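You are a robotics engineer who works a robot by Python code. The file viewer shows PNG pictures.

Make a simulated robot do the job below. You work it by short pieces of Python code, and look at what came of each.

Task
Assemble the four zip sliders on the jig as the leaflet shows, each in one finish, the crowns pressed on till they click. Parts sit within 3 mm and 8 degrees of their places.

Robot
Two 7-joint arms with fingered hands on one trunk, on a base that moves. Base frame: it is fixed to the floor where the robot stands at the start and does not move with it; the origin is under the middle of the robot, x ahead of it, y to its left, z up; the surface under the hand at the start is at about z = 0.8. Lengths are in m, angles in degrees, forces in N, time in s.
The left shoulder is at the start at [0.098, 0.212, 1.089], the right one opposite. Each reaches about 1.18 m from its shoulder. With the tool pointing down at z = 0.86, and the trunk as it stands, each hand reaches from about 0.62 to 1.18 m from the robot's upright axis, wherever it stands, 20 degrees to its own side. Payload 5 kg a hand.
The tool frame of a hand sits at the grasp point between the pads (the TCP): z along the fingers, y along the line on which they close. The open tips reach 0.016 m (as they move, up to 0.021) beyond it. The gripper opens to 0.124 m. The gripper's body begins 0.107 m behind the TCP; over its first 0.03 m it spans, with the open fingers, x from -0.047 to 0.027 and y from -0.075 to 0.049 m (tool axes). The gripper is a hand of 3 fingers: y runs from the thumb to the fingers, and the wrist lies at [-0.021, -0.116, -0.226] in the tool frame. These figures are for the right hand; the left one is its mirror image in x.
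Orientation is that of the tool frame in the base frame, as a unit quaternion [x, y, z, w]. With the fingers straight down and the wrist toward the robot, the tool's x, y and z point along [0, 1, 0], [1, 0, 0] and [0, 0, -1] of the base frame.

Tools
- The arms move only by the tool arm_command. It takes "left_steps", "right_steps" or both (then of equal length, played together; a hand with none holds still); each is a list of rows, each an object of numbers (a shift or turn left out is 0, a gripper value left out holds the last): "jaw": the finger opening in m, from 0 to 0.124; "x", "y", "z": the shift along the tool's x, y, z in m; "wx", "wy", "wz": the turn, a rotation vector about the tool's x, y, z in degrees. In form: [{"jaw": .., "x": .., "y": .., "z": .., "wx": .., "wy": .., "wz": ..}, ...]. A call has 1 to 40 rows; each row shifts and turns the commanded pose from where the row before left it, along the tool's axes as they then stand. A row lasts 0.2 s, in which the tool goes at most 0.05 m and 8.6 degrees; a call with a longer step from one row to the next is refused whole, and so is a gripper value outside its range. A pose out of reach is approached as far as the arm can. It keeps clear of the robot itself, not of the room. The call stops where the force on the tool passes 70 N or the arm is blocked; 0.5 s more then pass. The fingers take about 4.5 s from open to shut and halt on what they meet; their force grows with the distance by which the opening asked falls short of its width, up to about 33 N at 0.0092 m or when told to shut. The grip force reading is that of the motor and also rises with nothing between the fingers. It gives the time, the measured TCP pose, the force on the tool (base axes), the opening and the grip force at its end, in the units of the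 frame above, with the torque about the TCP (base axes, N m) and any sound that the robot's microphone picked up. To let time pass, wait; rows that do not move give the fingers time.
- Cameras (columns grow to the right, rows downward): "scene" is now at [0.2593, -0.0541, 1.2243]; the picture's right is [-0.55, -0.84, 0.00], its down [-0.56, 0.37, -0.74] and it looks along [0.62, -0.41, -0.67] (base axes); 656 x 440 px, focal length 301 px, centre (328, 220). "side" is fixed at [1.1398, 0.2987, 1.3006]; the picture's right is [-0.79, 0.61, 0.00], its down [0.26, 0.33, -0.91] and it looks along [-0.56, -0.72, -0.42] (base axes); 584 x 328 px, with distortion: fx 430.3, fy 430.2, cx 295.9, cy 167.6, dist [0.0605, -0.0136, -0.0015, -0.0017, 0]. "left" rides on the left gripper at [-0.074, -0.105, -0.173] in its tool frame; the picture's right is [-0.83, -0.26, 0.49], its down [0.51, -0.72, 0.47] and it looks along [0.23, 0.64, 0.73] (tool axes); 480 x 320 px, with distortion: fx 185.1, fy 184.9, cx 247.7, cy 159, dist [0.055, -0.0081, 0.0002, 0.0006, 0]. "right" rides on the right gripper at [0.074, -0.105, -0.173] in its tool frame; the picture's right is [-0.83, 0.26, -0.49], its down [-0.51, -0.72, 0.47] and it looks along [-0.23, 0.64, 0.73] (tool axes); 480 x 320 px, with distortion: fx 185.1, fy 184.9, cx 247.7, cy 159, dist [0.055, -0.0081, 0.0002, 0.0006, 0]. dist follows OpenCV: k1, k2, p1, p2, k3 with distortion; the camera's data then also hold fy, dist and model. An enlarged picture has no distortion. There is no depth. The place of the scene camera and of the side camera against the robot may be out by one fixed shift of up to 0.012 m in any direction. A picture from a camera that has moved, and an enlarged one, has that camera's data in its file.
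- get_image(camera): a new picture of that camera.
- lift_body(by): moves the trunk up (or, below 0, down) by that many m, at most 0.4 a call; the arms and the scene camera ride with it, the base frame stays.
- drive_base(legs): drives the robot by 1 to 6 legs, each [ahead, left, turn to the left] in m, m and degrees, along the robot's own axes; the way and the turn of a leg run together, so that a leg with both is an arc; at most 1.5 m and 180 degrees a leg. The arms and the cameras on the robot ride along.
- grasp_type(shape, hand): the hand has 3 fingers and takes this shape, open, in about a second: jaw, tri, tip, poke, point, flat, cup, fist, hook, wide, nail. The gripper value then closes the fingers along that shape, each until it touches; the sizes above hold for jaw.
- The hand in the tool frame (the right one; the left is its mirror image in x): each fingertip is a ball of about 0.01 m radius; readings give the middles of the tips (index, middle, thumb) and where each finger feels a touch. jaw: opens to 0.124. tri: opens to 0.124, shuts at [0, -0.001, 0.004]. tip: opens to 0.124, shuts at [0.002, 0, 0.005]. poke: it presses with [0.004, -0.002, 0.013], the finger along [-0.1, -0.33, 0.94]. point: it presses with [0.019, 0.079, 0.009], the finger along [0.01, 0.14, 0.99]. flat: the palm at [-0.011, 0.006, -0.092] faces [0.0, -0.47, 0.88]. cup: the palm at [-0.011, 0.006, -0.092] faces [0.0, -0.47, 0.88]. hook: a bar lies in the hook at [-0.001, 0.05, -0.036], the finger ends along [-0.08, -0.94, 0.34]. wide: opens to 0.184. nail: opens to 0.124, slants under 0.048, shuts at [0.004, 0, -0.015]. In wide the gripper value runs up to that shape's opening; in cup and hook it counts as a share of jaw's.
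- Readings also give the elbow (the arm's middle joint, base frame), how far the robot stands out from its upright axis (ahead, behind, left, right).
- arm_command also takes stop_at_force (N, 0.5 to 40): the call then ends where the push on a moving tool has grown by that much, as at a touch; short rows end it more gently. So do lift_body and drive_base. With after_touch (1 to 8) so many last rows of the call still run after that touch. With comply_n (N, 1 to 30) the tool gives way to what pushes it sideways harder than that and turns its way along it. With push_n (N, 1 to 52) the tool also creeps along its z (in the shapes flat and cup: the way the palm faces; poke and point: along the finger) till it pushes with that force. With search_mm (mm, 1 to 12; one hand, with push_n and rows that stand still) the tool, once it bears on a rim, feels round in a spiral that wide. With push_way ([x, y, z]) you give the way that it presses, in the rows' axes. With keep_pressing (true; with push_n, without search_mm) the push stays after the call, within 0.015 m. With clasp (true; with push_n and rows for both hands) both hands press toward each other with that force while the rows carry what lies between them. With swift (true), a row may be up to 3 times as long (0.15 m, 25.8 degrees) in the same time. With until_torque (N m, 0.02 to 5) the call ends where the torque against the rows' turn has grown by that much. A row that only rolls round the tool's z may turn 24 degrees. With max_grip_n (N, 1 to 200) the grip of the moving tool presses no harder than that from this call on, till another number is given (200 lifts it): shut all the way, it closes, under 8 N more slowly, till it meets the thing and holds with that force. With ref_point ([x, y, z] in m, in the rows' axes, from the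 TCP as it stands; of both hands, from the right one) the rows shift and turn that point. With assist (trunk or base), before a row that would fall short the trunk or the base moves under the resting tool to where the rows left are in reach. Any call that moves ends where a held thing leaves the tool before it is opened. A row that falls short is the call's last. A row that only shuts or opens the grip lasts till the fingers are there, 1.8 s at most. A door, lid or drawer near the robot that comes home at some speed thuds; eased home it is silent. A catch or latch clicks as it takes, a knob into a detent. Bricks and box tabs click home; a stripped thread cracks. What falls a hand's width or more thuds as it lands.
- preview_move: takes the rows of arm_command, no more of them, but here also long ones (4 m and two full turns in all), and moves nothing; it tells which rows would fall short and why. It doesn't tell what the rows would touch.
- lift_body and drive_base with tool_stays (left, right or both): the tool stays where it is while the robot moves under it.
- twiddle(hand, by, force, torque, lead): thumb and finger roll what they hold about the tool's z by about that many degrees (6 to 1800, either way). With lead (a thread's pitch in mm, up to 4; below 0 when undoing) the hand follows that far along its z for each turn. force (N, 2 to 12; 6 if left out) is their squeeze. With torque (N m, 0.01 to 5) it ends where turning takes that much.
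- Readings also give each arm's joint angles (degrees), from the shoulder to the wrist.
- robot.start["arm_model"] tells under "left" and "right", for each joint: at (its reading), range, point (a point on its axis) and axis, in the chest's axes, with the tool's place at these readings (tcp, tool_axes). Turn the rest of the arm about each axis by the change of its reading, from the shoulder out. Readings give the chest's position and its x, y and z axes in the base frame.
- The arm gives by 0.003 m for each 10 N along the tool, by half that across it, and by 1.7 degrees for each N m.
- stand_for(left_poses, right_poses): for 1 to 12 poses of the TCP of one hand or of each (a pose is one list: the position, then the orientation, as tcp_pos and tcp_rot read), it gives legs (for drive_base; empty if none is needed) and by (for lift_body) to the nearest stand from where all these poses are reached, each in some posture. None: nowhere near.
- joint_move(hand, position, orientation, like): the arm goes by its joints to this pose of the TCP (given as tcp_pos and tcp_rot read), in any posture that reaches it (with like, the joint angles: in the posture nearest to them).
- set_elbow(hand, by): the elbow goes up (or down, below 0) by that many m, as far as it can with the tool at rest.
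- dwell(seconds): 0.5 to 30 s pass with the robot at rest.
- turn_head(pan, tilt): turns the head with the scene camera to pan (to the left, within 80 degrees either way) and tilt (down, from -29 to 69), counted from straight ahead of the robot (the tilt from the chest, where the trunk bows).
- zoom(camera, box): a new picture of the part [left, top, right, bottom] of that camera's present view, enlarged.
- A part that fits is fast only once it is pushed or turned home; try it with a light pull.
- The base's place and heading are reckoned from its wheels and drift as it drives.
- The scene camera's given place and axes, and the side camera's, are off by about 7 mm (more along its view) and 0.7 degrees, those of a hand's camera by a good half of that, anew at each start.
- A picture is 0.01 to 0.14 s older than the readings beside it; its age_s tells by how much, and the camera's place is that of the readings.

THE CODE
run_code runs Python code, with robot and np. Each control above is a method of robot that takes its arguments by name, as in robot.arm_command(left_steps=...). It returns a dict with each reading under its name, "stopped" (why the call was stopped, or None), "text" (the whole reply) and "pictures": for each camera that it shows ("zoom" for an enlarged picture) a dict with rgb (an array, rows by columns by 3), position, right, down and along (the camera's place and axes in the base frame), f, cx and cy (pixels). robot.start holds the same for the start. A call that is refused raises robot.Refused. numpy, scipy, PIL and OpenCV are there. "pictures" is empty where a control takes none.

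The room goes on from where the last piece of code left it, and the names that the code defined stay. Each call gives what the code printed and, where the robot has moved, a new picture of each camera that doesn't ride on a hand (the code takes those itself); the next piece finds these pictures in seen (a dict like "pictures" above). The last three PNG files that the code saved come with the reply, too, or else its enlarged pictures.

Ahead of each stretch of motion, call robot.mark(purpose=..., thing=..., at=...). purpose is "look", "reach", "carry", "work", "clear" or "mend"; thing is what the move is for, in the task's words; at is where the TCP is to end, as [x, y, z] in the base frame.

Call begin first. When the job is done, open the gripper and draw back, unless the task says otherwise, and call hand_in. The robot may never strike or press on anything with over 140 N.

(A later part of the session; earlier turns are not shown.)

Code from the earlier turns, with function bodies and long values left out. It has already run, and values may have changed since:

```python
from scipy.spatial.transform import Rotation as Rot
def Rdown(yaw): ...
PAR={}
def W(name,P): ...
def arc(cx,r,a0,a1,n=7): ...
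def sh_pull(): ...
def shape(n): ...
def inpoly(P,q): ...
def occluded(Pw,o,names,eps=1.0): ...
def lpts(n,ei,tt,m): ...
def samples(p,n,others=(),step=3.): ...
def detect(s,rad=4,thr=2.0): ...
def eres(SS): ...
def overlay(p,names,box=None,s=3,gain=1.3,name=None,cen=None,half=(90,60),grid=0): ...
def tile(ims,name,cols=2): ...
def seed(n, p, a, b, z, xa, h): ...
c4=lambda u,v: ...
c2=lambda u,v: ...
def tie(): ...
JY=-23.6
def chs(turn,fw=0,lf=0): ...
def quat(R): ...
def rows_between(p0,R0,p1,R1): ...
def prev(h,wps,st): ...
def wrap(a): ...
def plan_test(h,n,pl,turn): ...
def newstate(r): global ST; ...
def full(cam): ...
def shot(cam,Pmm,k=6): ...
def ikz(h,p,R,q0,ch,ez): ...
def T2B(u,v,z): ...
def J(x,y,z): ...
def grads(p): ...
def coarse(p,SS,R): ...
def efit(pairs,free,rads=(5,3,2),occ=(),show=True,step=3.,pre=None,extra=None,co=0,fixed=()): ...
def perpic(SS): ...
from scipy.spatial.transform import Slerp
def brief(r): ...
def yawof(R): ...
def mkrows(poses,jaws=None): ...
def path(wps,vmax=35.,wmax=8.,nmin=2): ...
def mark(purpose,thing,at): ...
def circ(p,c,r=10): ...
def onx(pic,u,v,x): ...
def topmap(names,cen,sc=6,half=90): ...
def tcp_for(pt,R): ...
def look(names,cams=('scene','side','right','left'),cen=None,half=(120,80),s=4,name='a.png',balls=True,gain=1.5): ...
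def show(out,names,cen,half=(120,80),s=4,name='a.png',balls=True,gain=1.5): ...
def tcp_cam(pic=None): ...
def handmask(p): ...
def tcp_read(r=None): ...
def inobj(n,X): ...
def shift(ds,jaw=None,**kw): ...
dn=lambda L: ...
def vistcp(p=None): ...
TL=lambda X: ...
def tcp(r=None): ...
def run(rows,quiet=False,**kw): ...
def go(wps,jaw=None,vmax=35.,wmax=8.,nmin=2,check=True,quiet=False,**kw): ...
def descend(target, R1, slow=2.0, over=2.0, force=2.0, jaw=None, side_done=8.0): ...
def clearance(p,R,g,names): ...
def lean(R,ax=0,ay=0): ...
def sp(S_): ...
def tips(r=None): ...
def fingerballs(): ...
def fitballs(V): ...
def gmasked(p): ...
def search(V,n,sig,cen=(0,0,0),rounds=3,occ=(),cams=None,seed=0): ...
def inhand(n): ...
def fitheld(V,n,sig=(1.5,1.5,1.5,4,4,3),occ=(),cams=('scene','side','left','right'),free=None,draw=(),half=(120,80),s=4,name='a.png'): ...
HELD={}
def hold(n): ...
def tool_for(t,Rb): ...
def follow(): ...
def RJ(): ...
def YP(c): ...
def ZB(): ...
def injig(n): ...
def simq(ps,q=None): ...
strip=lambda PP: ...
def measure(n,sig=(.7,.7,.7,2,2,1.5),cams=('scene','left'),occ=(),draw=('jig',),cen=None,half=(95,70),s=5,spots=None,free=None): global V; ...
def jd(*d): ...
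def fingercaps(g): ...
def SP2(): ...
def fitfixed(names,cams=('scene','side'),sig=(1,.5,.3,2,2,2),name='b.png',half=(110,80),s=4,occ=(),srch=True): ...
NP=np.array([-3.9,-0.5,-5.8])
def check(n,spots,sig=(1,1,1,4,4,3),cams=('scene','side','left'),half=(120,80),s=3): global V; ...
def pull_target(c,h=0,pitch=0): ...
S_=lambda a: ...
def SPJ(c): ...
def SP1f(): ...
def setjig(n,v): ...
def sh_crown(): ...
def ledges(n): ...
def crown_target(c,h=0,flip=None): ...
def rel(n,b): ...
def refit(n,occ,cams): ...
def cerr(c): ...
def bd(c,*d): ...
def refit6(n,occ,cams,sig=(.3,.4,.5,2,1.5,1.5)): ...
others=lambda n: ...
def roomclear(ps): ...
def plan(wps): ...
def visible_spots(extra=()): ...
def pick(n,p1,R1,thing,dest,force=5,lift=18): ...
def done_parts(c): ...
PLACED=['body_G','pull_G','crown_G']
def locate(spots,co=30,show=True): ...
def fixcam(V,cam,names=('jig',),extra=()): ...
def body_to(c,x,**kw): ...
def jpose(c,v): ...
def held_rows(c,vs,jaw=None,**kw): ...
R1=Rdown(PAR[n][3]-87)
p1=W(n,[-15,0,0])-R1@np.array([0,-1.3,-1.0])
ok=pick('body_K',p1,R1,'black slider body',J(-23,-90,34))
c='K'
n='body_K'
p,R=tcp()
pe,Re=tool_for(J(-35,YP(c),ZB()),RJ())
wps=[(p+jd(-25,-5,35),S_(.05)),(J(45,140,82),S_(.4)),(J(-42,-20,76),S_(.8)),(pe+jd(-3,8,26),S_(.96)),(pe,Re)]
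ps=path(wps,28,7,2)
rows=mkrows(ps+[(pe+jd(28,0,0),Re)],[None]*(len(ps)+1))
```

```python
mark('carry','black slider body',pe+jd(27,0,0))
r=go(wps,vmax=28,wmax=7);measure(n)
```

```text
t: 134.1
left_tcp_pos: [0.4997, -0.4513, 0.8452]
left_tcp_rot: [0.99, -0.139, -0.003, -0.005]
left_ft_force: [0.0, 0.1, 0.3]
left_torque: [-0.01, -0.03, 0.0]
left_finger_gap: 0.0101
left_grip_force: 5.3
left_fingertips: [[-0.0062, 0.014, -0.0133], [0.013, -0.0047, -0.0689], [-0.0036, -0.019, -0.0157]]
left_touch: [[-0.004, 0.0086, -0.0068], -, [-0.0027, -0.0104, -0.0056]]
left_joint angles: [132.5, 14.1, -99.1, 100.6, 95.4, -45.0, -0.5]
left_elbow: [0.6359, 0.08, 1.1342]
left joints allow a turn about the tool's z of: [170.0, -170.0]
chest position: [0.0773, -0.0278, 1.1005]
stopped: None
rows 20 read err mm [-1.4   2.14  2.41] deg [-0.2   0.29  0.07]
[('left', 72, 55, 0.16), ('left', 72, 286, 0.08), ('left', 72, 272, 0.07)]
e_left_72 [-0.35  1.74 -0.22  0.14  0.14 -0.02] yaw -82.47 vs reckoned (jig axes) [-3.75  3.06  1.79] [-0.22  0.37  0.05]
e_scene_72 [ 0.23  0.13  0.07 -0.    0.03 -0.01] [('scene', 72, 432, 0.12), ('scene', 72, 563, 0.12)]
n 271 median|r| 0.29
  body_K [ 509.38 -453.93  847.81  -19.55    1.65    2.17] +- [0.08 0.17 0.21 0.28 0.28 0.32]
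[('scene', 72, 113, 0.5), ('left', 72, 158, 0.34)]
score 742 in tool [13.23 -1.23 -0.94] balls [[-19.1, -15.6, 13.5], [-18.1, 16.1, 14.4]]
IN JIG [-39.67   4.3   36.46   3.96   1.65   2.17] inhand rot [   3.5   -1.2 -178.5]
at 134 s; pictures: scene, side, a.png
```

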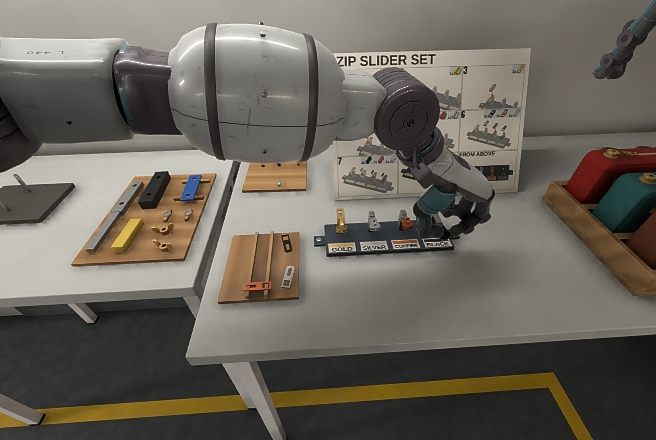

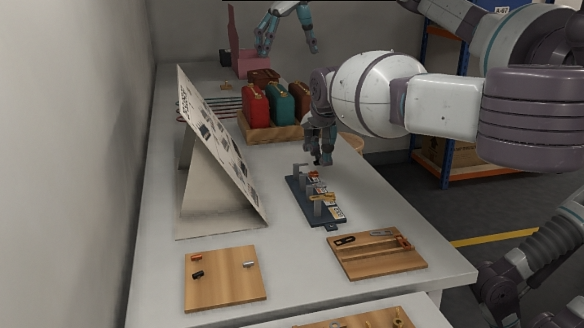

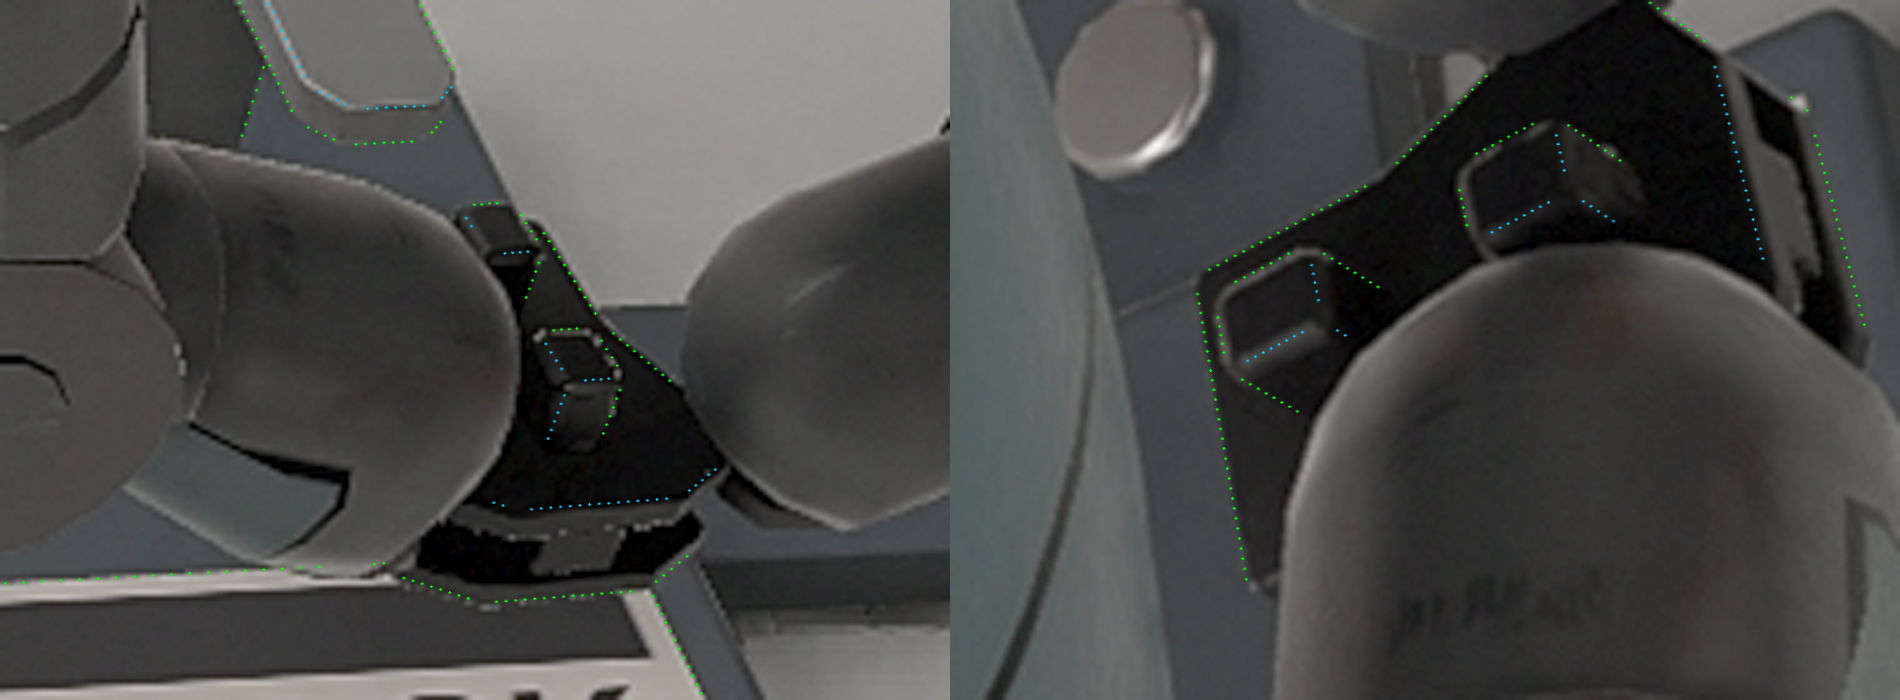

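```python
measure(n,cams=('scene','side','left'))
r=body_to(c,-27.2);measure(n,cams=('scene','side','left'),s=4)
V2=look([n,'jig'],cams=('right',),cen=W(n,[0,0,4]),name='b.png',balls=False,half=(160,110))
```

```text
[('left', 72, 44, 0.12), ('left', 72, 284, 0.09), ('left', 72, 269, 0.07)]
e_left_72 [-0.31  1.76 -0.21  0.14  0.15 -0.04] yaw -82.48 vs reckoned (jig axes) [-0.01  0.01  0.  ] [-0.    0.01 -0.01]
e_scene_72 [ 0.18  0.1   0.02 -0.01  0.02  0.  ] [('scene', 72, 439, 0.12), ('scene', 72, 562, 0.12)]
e_side_72 [ 0.04  0.06 -0.04 -0.01  0.01  0.  ] [('side', 72, 397, 0.23)]
n 327 median|r| 0.26
  body_K [ 509.41 -454.21  847.45  -19.51    1.77    1.75] +- [0.06 0.09 0.09 0.29 0.28 0.32]
[('scene', 72, 115, 0.4), ('side', 72, 70, 0.24), ('left', 72, 142, 0.34)]
score 887 in tool [13.35 -0.95 -0.58] balls [[-19.3, -15.3, 13.9], [-18.0, 16.0, 14.2]]
IN JIG [-39.53   4.05  36.1    4.     1.77   1.75] inhand rot [   3.4   -1.3 -178.9]
rows 4 read err mm [ 0.49 -3.5   1.14] deg [ 0.01 -0.19  0.14]
[('left', 73, 138, 0.08), ('left', 73, 301, 0.1), ('left', 73, 324, 0.07)]
e_left_73 [ 0.7   2.91  0.5   0.22  0.07 -0.04] yaw -86.37 vs reckoned (jig axes) [0.79 0.37 1.11] [ 0.25 -0.01  0.1 ]
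e_scene_73 [ 0.17  0.06  0.   -0.    0.02 -0.01] [('scene', 73, 454, 0.1), ('scene', 73, 565, 0.12)]
e_side_73 [ 0.07  0.15 -0.09 -0.    0.01  0.01] [('side', 73, 410, 0.24)]
n 377 median|r| 0.20
  body_K [ 520.11 -462.9   847.42  -23.     -1.52   -1.67] +- [0.05 0.09 0.09 0.29 0.26 0.31]
[('scene', 73, 122, 0.31), ('side', 73, 67, 0.3), ('left', 73, 188, 0.29)]
score 935 in tool [13.51 -0.91 -0.7 ] balls [[-18.9, -16.2, 12.9], [-17.9, 15.9, 15.1]]
IN JIG [-26.26   0.36  36.07   0.51  -1.52  -1.67] inhand rot [  3.1   0.2 179.2]
at 135 s; pictures: scene, side, a.png, b.png
```

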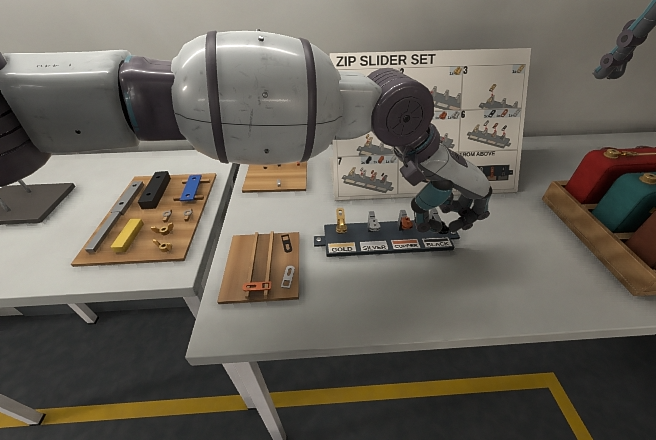

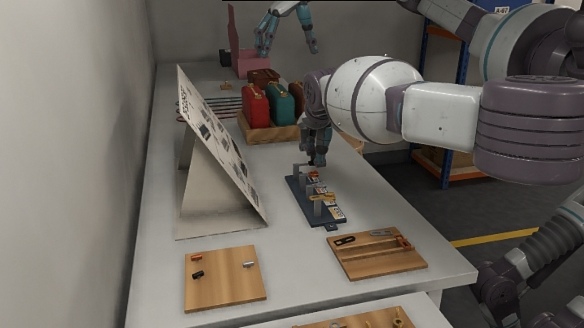

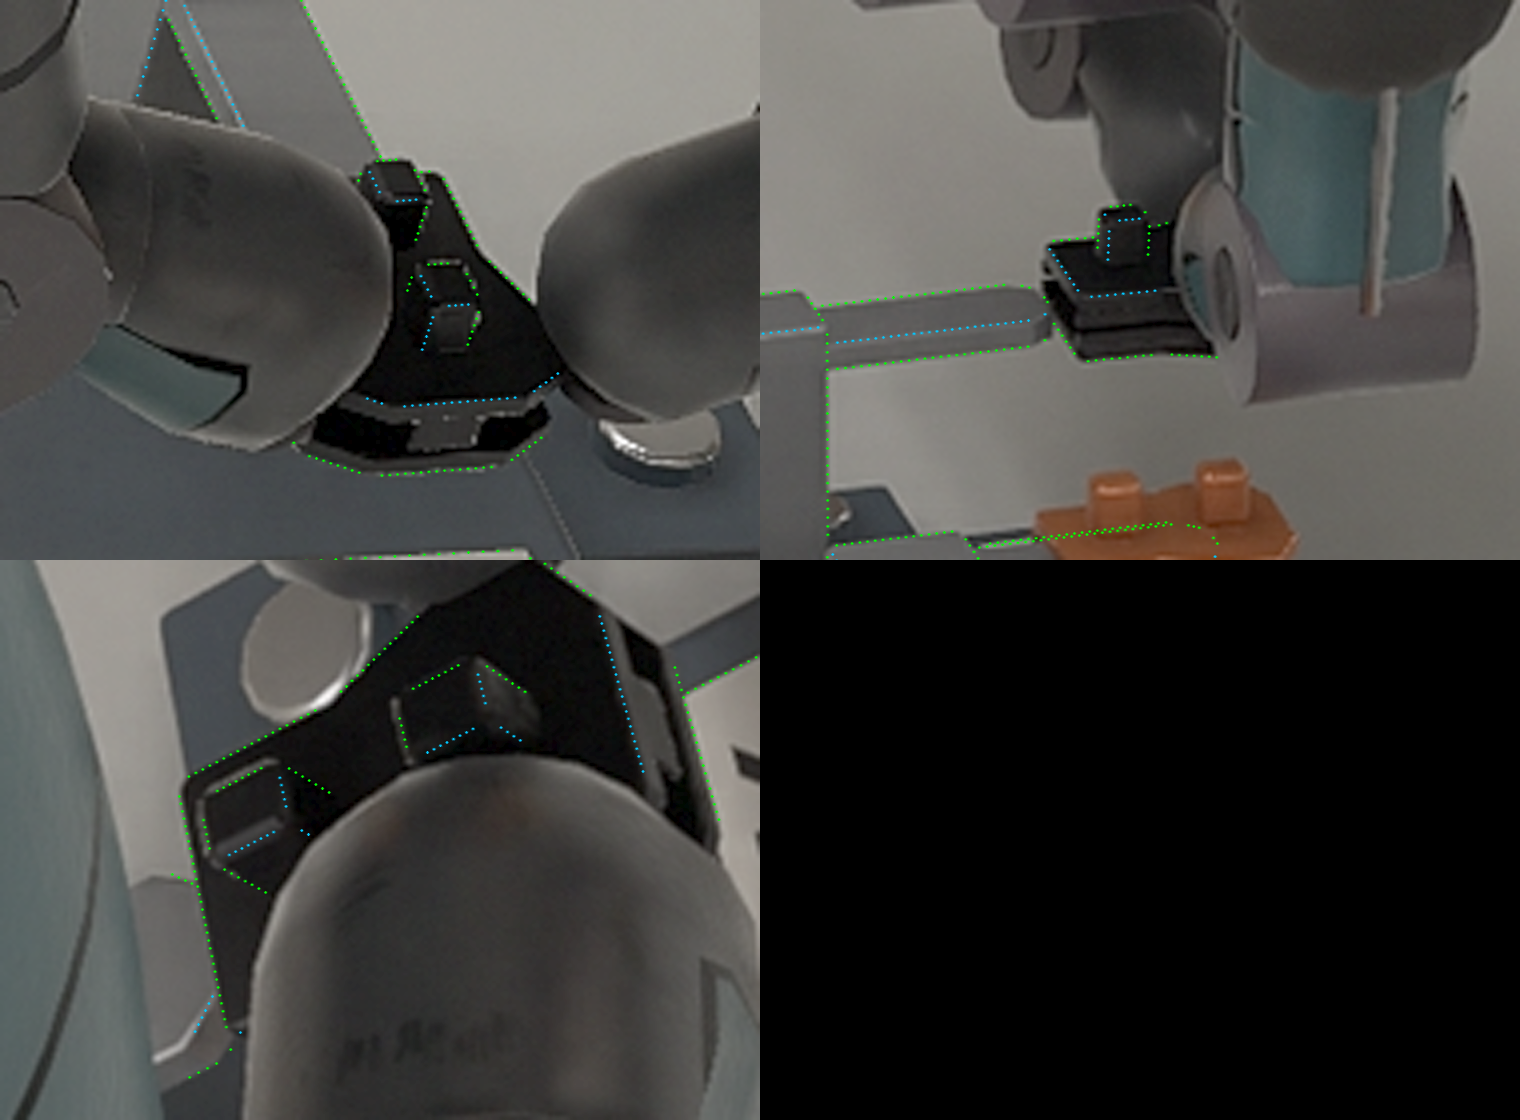

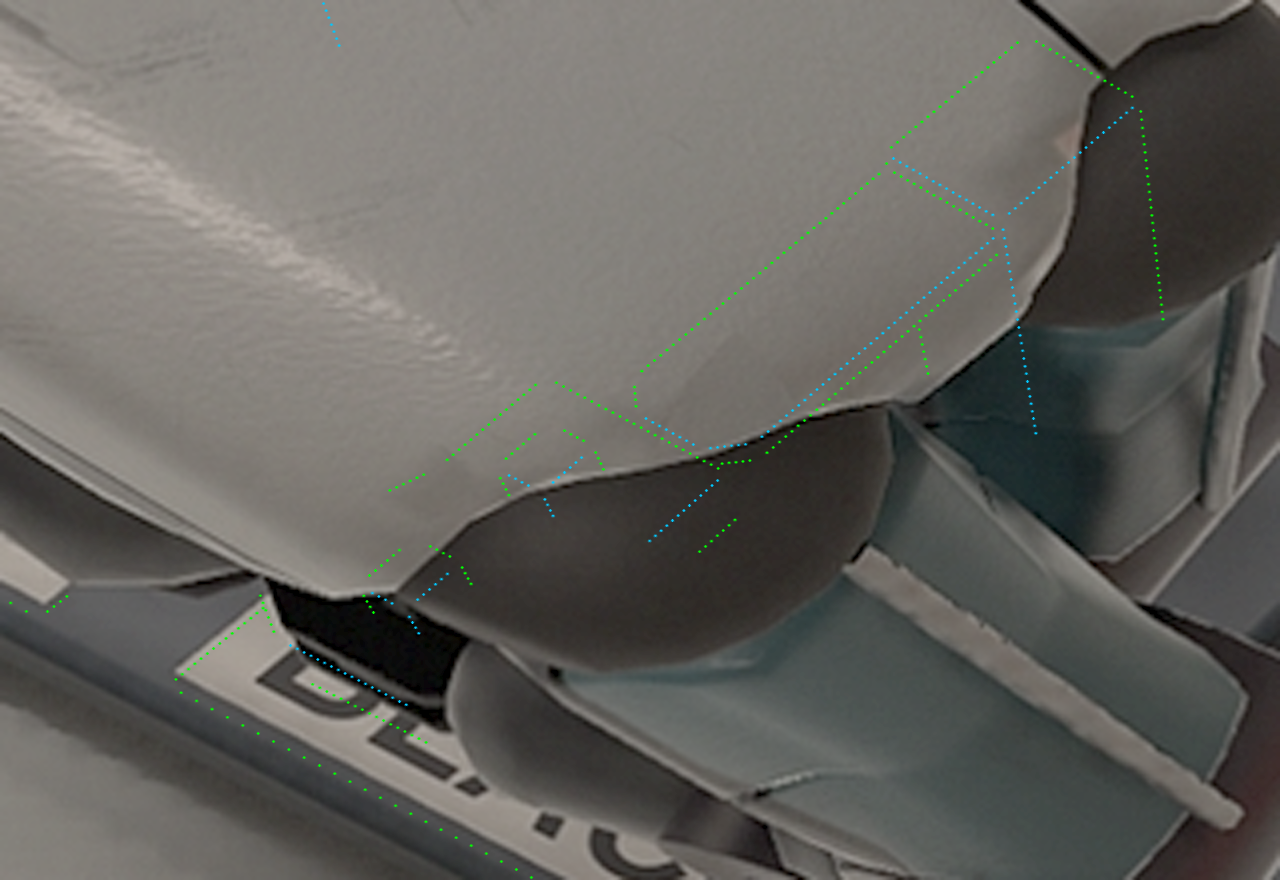

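```python
r=shift([jd(.4,-.35,-1.2)],quiet=True);measure(n,cams=('scene','side','left'),s=4)
```

```text
[('left', 74, 132, 0.11), ('left', 74, 286, 0.07), ('left', 74, 325, 0.08)]
e_left_74 [-0.67  2.67 -0.16  0.09  0.18  0.12] yaw -86.36 vs reckoned (jig axes) [-0.63 -0.69  0.25] [0.02 0.11 0.01]
e_scene_74 [ 0.14  0.16  0.07 -0.    0.02 -0.01] [('scene', 74, 451, 0.11), ('scene', 74, 566, 0.13)]
e_side_74 [ 0.03  0.06 -0.03 -0.01  0.01  0.  ] [('side', 74, 409, 0.2)]
n 380 median|r| 0.18
  body_K [ 519.58 -463.8   846.52  -22.84   -1.91   -1.58] +- [0.05 0.09 0.09 0.26 0.26 0.3 ]
[('scene', 74, 126, 0.36), ('side', 74, 67, 0.27), ('left', 74, 187, 0.24)]
score 944 in tool [13.62 -0.9  -0.77] balls [[-18.8, -16.2, 13.0], [-17.8, 16.0, 15.1]]
IN JIG [-26.38  -0.68  35.16   0.67  -1.91  -1.58] inhand rot [  2.9   0.7 179.3]
at 136 s; pictures: scene, side, a.png
```

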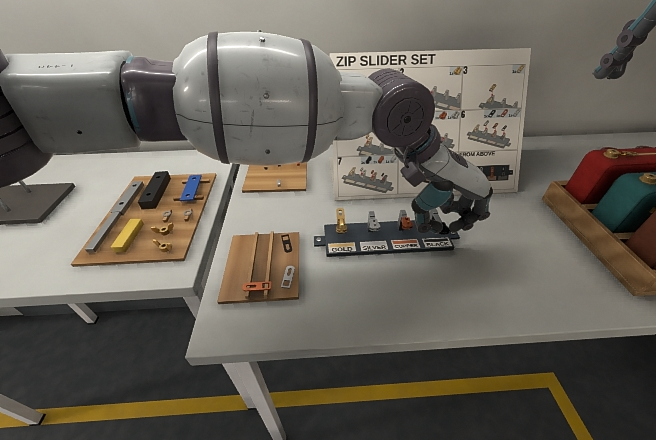

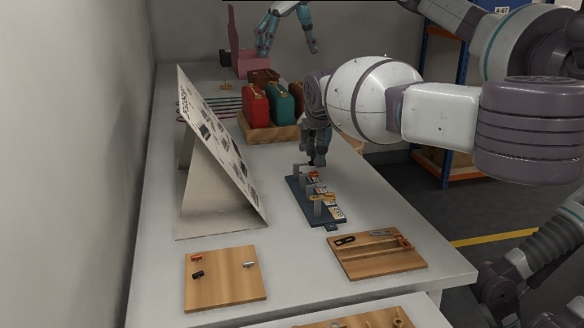

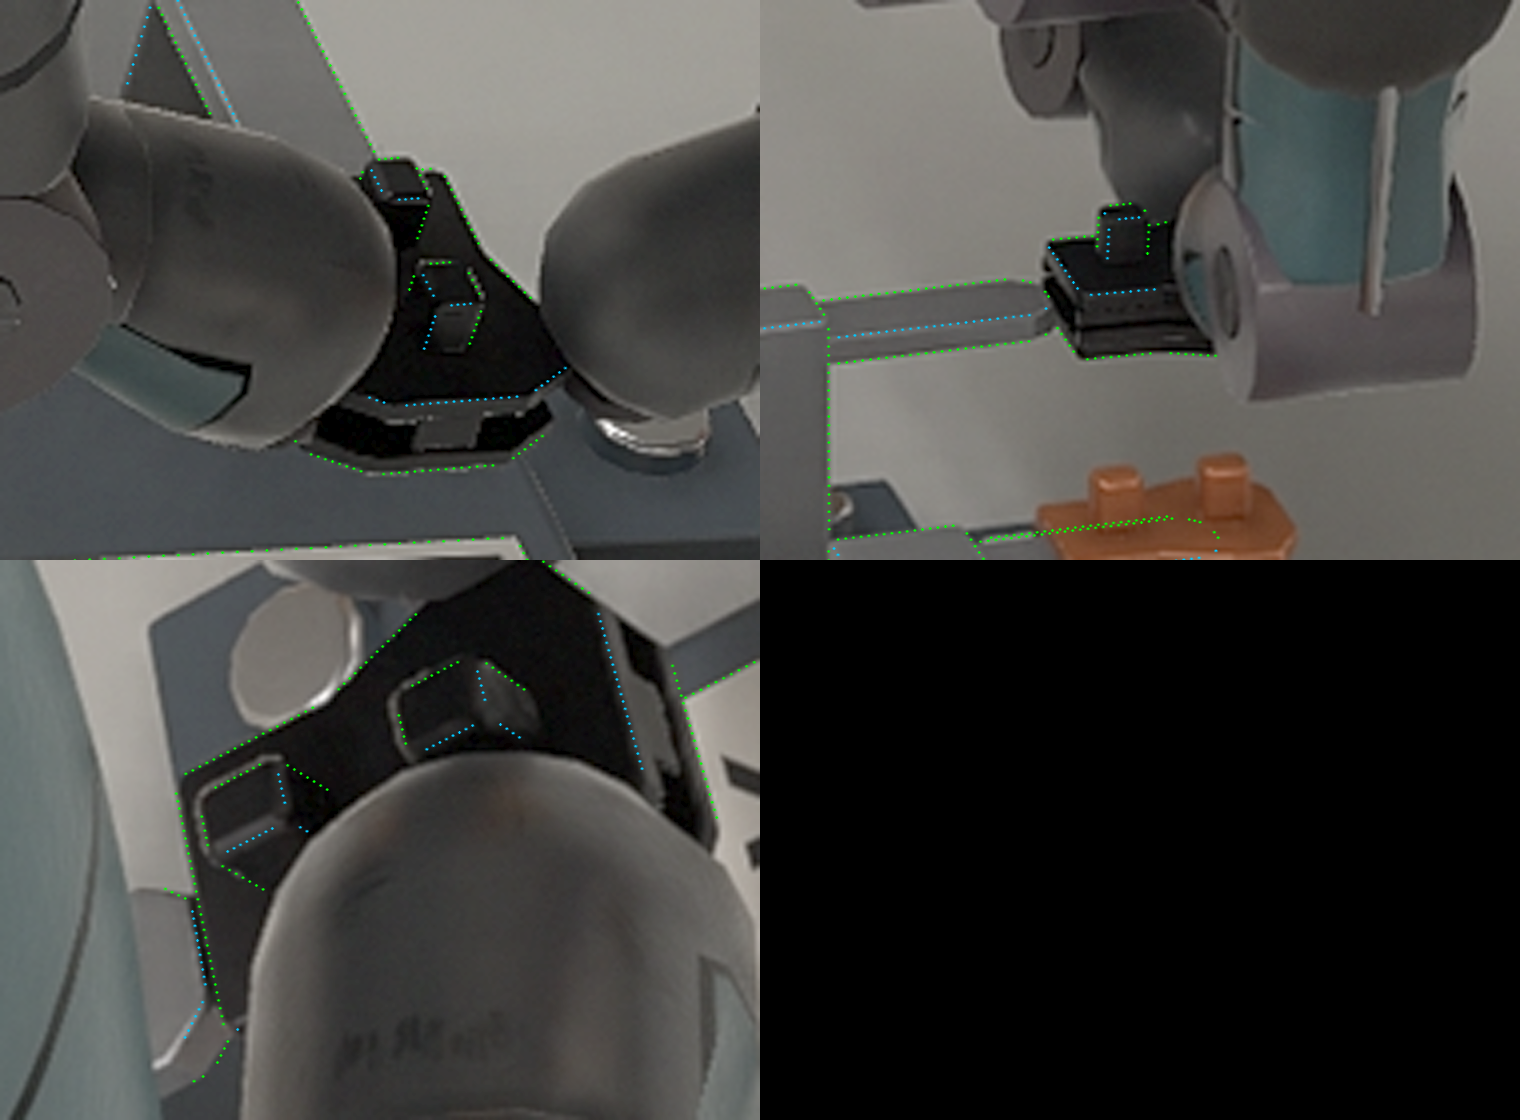

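```python
mark('work','black slider body',tool_for(J(-8,YP(c),ZB()),RJ())[0])
r=shift([jd(1.0,.5,-.35),jd(1.4,.1,0),jd(1.4,0,0)],stop_at_force=3,quiet=True);measure(n,cams=('scene','side','left'),s=4)
```

```text
[('left', 75, 138, 0.07), ('left', 75, 287, 0.12), ('left', 75, 330, 0.1)]
e_left_75 [0.16 2.53 1.46 0.07 0.16 0.11] yaw -86.32 vs reckoned (jig axes) [ 0.95 -0.39 -0.54] [-0.05 -0.14  0.04]
e_scene_75 [ 0.2   0.14  0.01 -0.    0.02 -0.  ] [('scene', 75, 468, 0.1), ('scene', 75, 568, 0.11)]
e_side_75 [ 0.08  0.11 -0.09 -0.01  0.    0.  ] [('side', 75, 415, 0.21)]
n 371 median|r| 0.17
  body_K [ 524.12 -465.92  845.87  -24.72   -2.3    -0.91] +- [0.06 0.09 0.09 0.28 0.26 0.31]
[('scene', 75, 125, 0.33), ('side', 75, 62, 0.22), ('left', 75, 184, 0.23)]
score 917 in tool [13.86 -0.53 -0.96] balls [[-18.5, -16.2, 13.0], [-17.8, 16.1, 14.9]]
IN JIG [-21.37  -0.82  34.51  -1.21  -2.3   -0.91] inhand rot [  4.8   0.9 179.9]
at 137 s; pictures: scene, side, a.png
```

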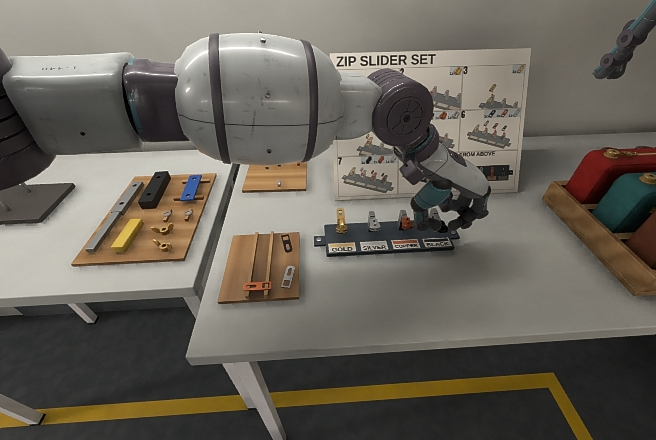

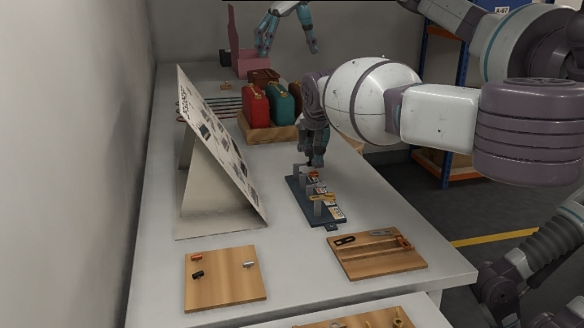

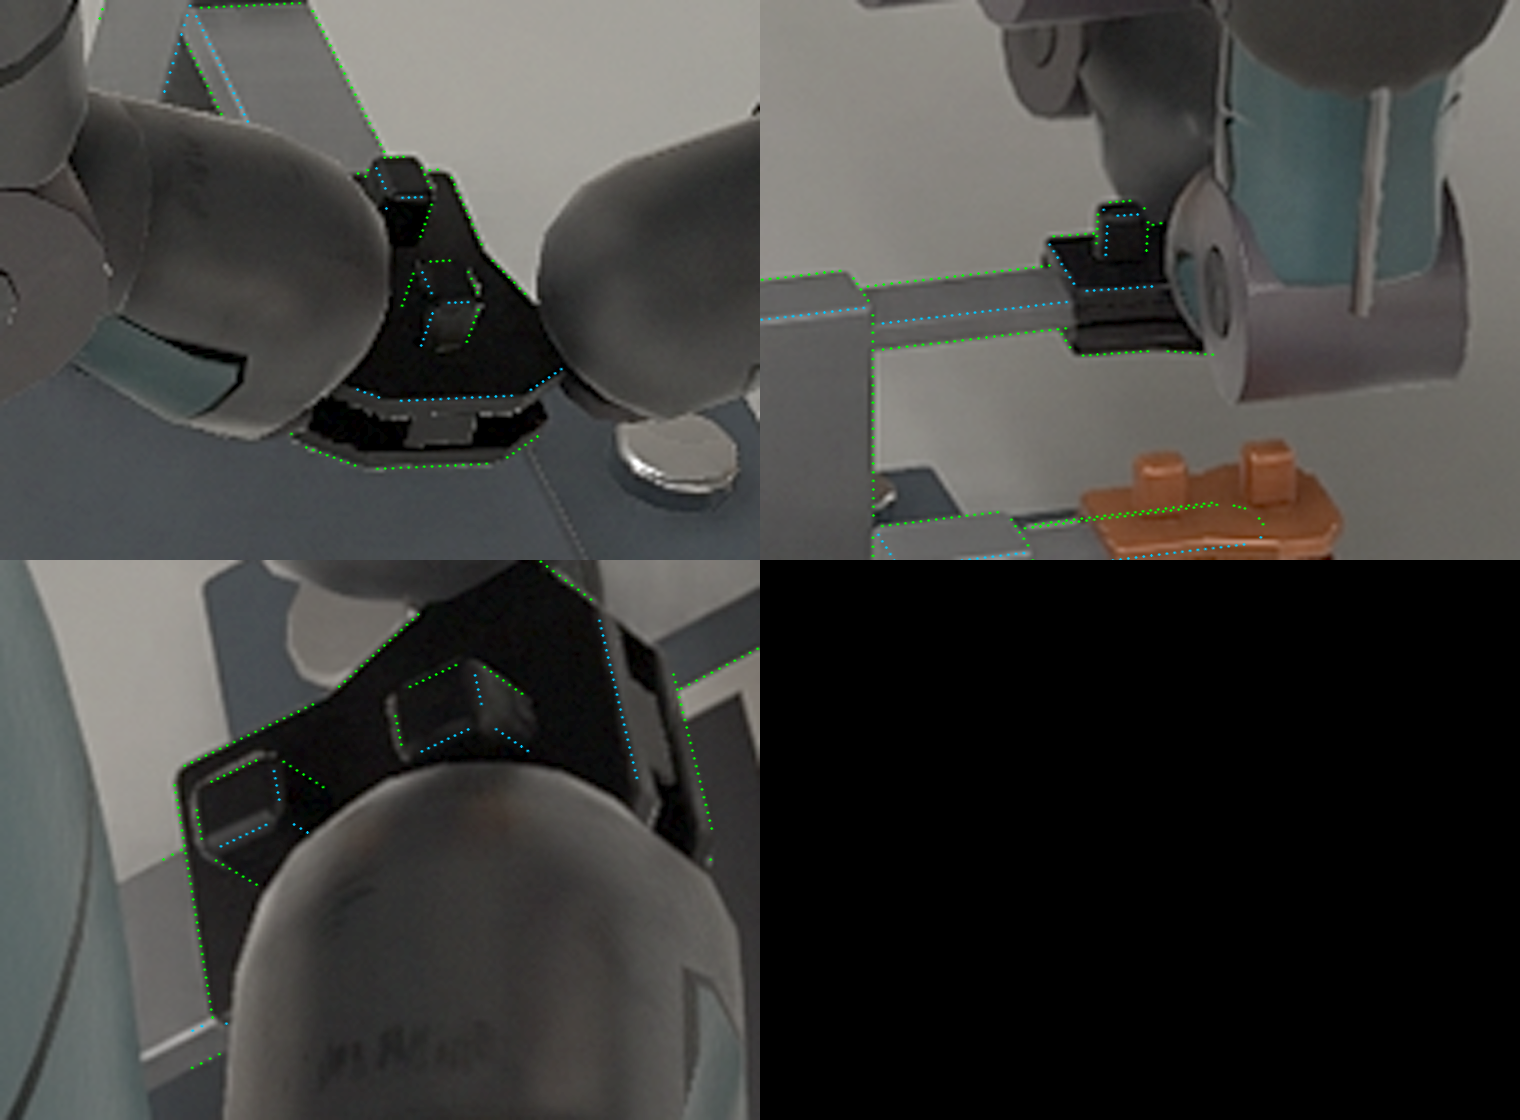

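```python
v0=injig(n);v1=np.array([-7.5,-.1,34.6,-.5,-.3,-.5])
vs=[]
for a in np.linspace(0,1,7)[1:]:
    b=min(1,a*3);v=v0+(v1-v0)*b;v[0]=v0[0]+(v1[0]-v0[0])*a;vs.append(v)
r=held_rows(c,vs,stop_at_force=5);measure(n,(1.5,.7,.7,2,2,2),cams=('scene','side','left'),s=4)
```

```text
t: 138.2
left_tcp_pos: [0.5249, -0.4674, 0.8449]
left_tcp_rot: [0.986, -0.168, -0.002, 0.003]
left_ft_force: [-0.5, 0.2, 0.3]
left_torque: [0.0, -0.01, -0.01]
left_finger_gap: 0.0101
left_grip_force: 5.3
left_fingertips: [[-0.0062, 0.014, -0.0133], [0.013, -0.0047, -0.0689], [-0.0022, -0.019, -0.0157]]
left_touch: [[-0.0029, 0.008, -0.0062], -, [-0.0023, -0.0108, -0.0063]]
left_joint angles: [129.9, 13.2, -96.9, 94.8, 100.4, -46.9, -11.3]
left_elbow: [0.6327, 0.0767, 1.1138]
left joints allow a turn about the tool's z of: [160.0, -180.0]
chest position: [0.0774, -0.0279, 1.1007]
stopped: None
[('left', 76, 189, 0.08), ('left', 76, 274, 0.07), ('left', 76, 339, 0.09)]
e_left_76 [-0.82  2.04  1.8   0.08  0.13 -0.07] yaw -85.82 vs reckoned (jig axes) [-0.54 -0.36  0.06] [ 0.15 -0.2  -0.24]
e_scene_76 [ 0.2   0.17  0.07 -0.01  0.03 -0.01] [('scene', 76, 442, 0.1), ('scene', 76, 568, 0.12)]
e_side_76 [ 0.02  0.13 -0.08 -0.    0.    0.  ] [('side', 76, 382, 0.22)]
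n 367 median|r| 0.23
  body_K [ 536.51 -470.9   846.5   -24.02   -2.26    0.31] +- [0.06 0.09 0.09 0.28 0.28 0.32]
[('scene', 76, 122, 0.37), ('side', 76, 62, 0.22), ('left', 76, 183, 0.48)]
score 907 in tool [13.88 -0.61 -1.4 ] balls [[-18.3, -16.0, 13.4], [-17.2, 16.4, 14.8]]
IN JIG [-8.03 -0.44 35.15 -0.51 -2.26  0.31] inhand rot [   4.6    2.7 -179.4]
at 138 s; pictures: scene, side, a.png
```

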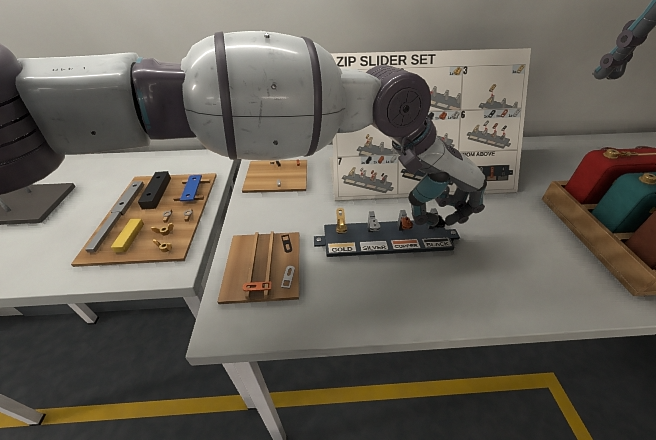

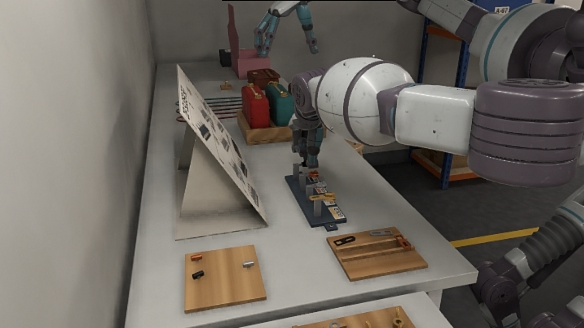

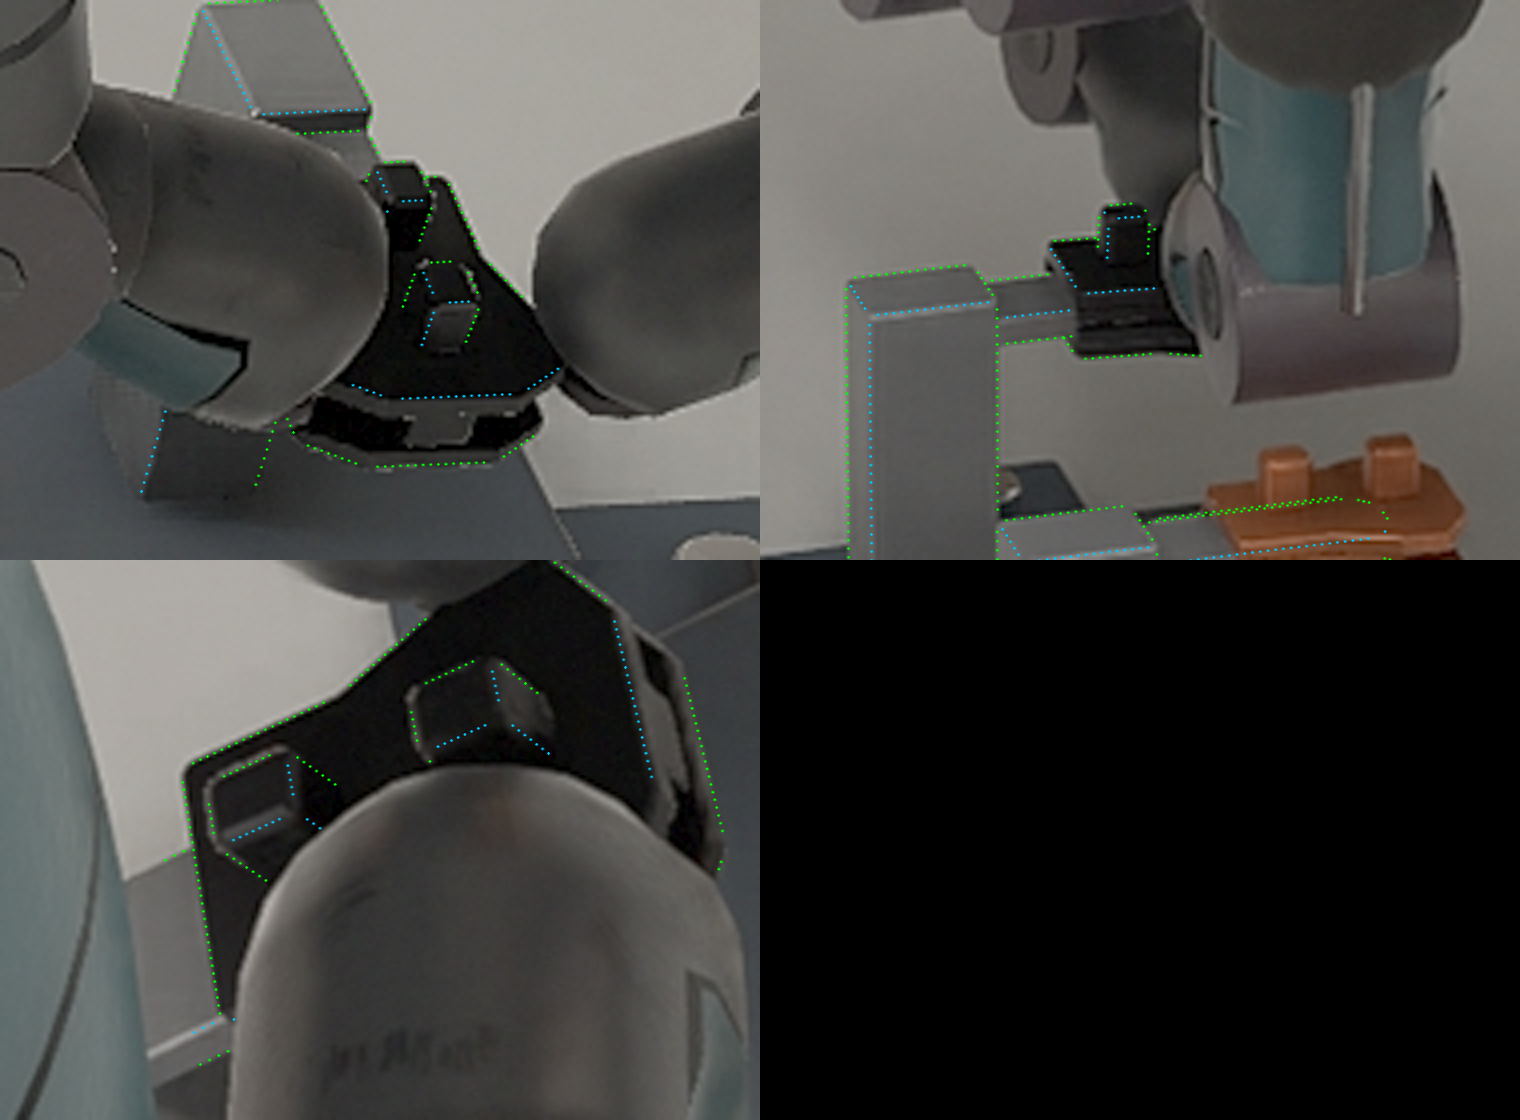

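```python
mark('clear','black slider body',tcp()[0]+[0,0,20])
print(clearance(tcp()[0]+jd(.3,.3,0),tcp()[1],24,PLACED))
r=shift([jd(.3,.3,0)],jaw=0.025);HELD.clear();PLACED.append('body_K')
locate(SPJ('K'));fitfixed(['body_K'],cams=('scene','side','left'),half=(95,70),s=4,name='a.png')
for n in('pull_C','pull_S','pull_K'):print(n,np.round(inobj('jig',PAR[n][:3]),1),wrap(PAR[n][3]-JY))
```

```text
{'body_C': 2.5}
t: 139.6
left_tcp_pos: [0.5249, -0.4675, 0.8449]
left_tcp_rot: [0.986, -0.168, -0.002, 0.003]
left_ft_force: [1.2, 0.2, -0.2]
left_torque: [0.03, -0.03, 0.02]
left_finger_gap: 0.0243
left_grip_force: 0.0
left_fingertips: [[-0.0048, 0.0216, -0.0142], [0.0131, -0.005, -0.0572], [-0.0027, -0.0243, -0.0162]]
left_joint angles: [129.9, 13.2, -96.9, 94.8, 100.4, -46.9, -11.3]
left_elbow: [0.6327, 0.0767, 1.1138]
left joints allow a turn about the tool's z of: [160.0, -180.0]
chest position: [0.0775, -0.0279, 1.1007]
stopped: None
[('left', 77, 182, 0.08), ('left', 77, 274, 0.09), ('left', 77, 340, 0.1)]
e_left_77 [-0.91  2.12  1.8   0.08  0.12 -0.07] yaw -85.81 vs reckoned (jig axes) [-0.25 -0.43 -0.06] [ 0.   -0.03  0.  ]
e_scene_77 [ 0.03  0.03  0.01  0.01  0.01 -0.  ] [('scene', 77, 449, 0.1)]
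e_side_77 [ 0.    0.08 -0.03 -0.    0.01  0.01] [('side', 77, 381, 0.18)]
[('scene', 77, 148, 0.32), ('side', 77, 67, 0.22), ('left', 77, 216, 0.32)]
body_K IN JIG [-8.31 -0.14 34.54  0.34  0.23  1.22]
pull_C [-118.   214.3    5.5] 90.25377661976029
pull_S [-118.3  191.9   -2.4] -10.330908613298078
pull_K [  4.6 198.   -2.4] -167.83150078788935
at 140 s; pictures: scene, side, a.png
```

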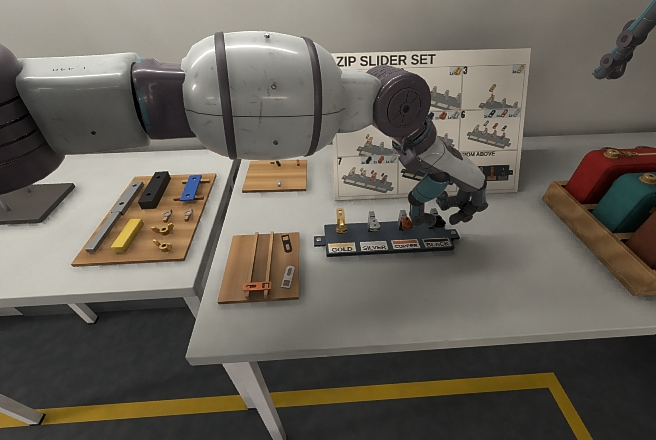

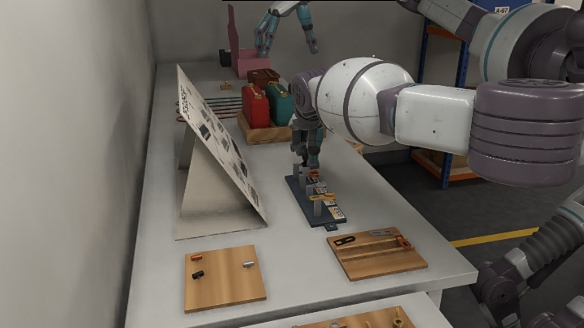

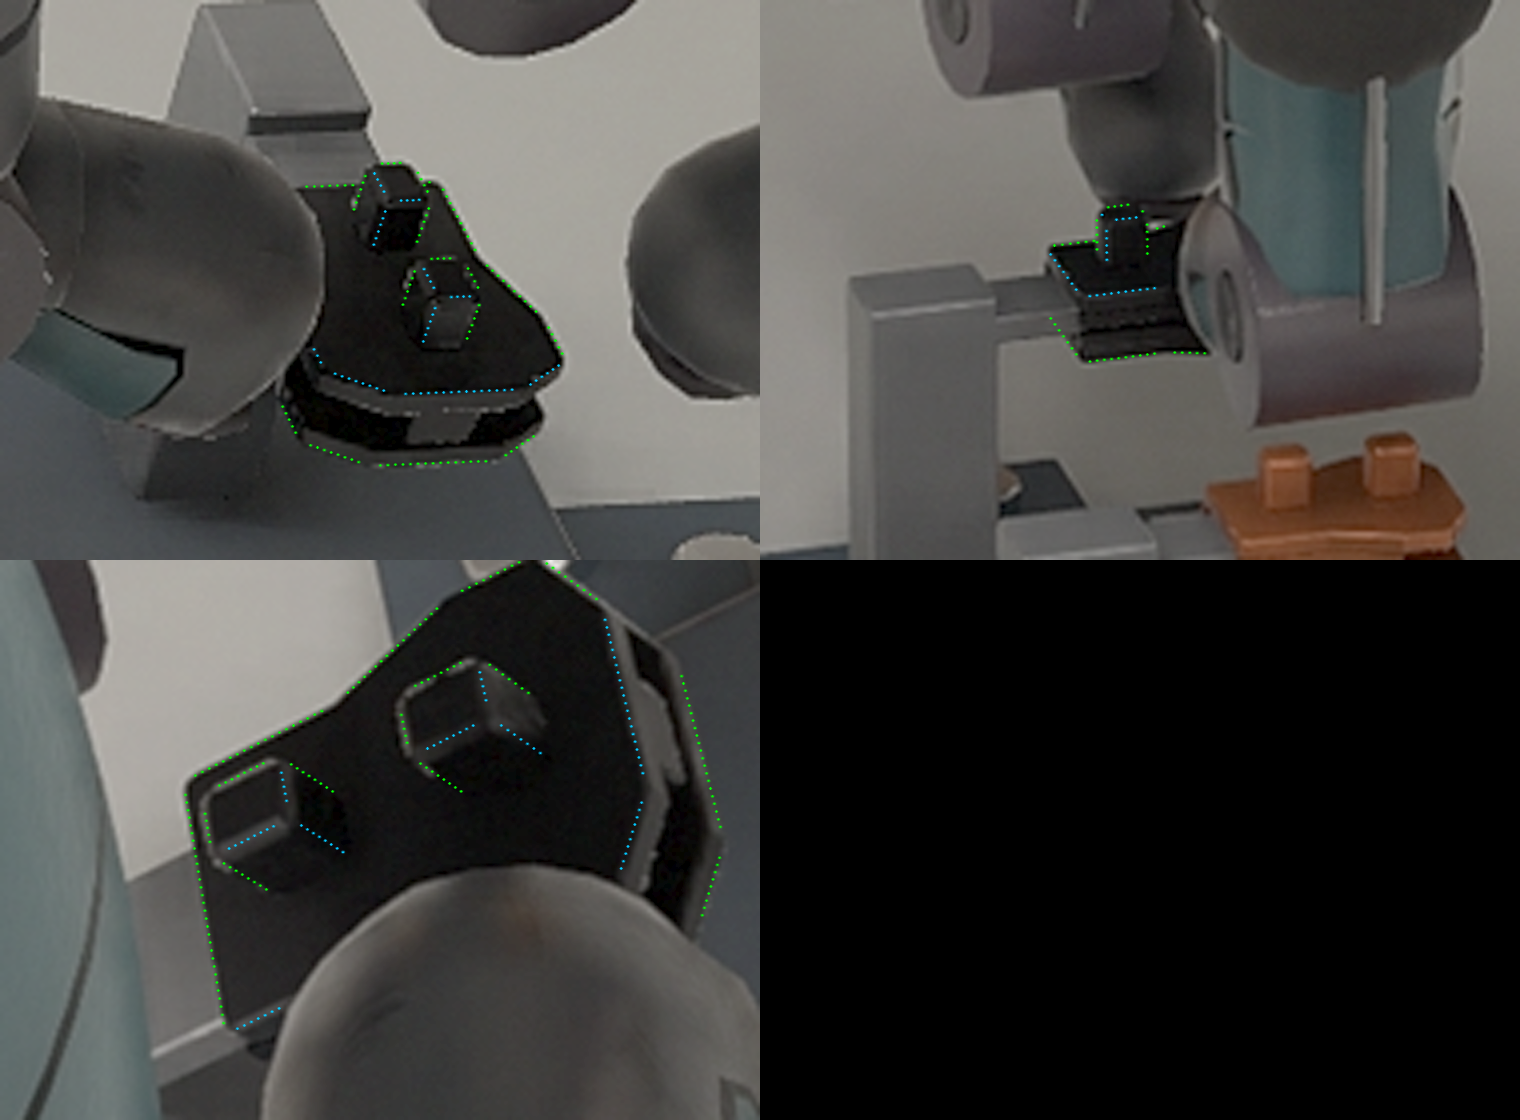

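```python
for n,off in(('pull_S',-86),('pull_S',94),('pull_K',-86),('pull_K',94)):
    Rr=Rdown(PAR[n][3]+off);pp=W(n,[23,0,0])-Rr@np.array([-2,-.5,-4.8]);print(n,round(yawof(Rr)),[clearance(pp,Rr,g,['b2']) for g in(10,18)])
for n in('pull_S','pull_K'):
    Rr=Rdown(PAR[n][3]);pp=W(n,[23,0,0])-Rr@np.array([-2,-.5,-4.8]);print(n,'lengthwise',round(yawof(Rr)),[clearance(pp,Rr,g,['b2']+[m for m in others(n) if m!='pull_C']) for g in(41,48)])
n='pull_C';R1=Rdown(PAR[n][3]-86);p1=W(n,[21.3,0,-.8])-R1@NP;print(p1,yawof(R1),clearance(p1,R1,21,['b2']+others(n)))
p,R=tcp();sl=Slerp([0,1],Rot.from_matrix([R,R1]))
wps=[(p+[0,0,22],S_(.0)),(p+jd(-14,28,45),S_(.1)),(J(-85,100,76),S_(.58)),(p1+jd(4,-16,40),S_(.93)),(p1+[0,0,14.5],R1)]
plan(wps);ps=path(wps,30,8,2);print(len(ps),robot.preview_move(left_steps=mkrows(ps,[None]*len(ps)))['text'])
for q in ps: print(np.round(inobj('jig',q[0]),1),round(yawof(q[1]),1),clearance(q[0],q[1],24,PLACED))
print(robot.start['arm_model']['left']['range'])
```

```text
pull_S -96 [{'b2': -3.6}, {'b2': -4.6}]
pull_S 84 [{'b2': -4.4}, {'b2': -5.1}]
pull_K 106 [{'b2': -5.3}, {'b2': -6.1}]
pull_K -74 [{'b2': -4.9}, {'b2': -5.7}]
pull_S lengthwise -10 [{'pull_K': 4.8}, {'pull_K': 3.7}]
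pull_K lengthwise -168 [{'pull_S': 2.7}, {'pull_S': 1.7}]
[ 567.4028 -124.4884  810.2692] 4.253776619760288 {'b2': 3.9}
room [188, 281, 158, 160] q [ 142.   44. -113.  140.   51.  -80.  104.] min elbow z 1.12 True
15 every row is in reach
left fingertips at the last pose, as now bent (base frame): [[0.589, -0.137, 0.837], [0.57, -0.111, 0.88], [0.546, -0.12, 0.839]]
[-21.8 -92.2  47.5] -85.8 {}
[-26.9 -82.4  70.7] -81.4 {}
[-38.7 -57.1  78.8] -74.6 {}
[-48.  -32.2  78.7] -67.5 {}
[-56.6  -5.2  78.4] -60.3 {}
[-64.6  23.   77.9] -53.1 {}
[-72.3  51.8  77.4] -46.0 {}
[-79.7  80.1  76.6] -38.8 {}
[-87.  107.5  75.6] -31.7 {}
[-94.1 136.2  71.9] -24.9 {}
[-100.8  165.4   65.1] -18.2 {}
[-106.8  192.8   55.6] -11.4 {}
[-112.1  216.2   43.8] -4.6 {}
[-116.4  233.6   25.6] 1.6 {}
[-117.9  239.5   13.4] 4.3 {}
[[-66.0, 170.0], [-23.0, 147.0], [-147.0, 147.0], [2.0, 144.0], [-164.0, 164.0], [-115.0, 115.0], [-172.0, 172.0]]
at 140 s; pictures: scene, side
```

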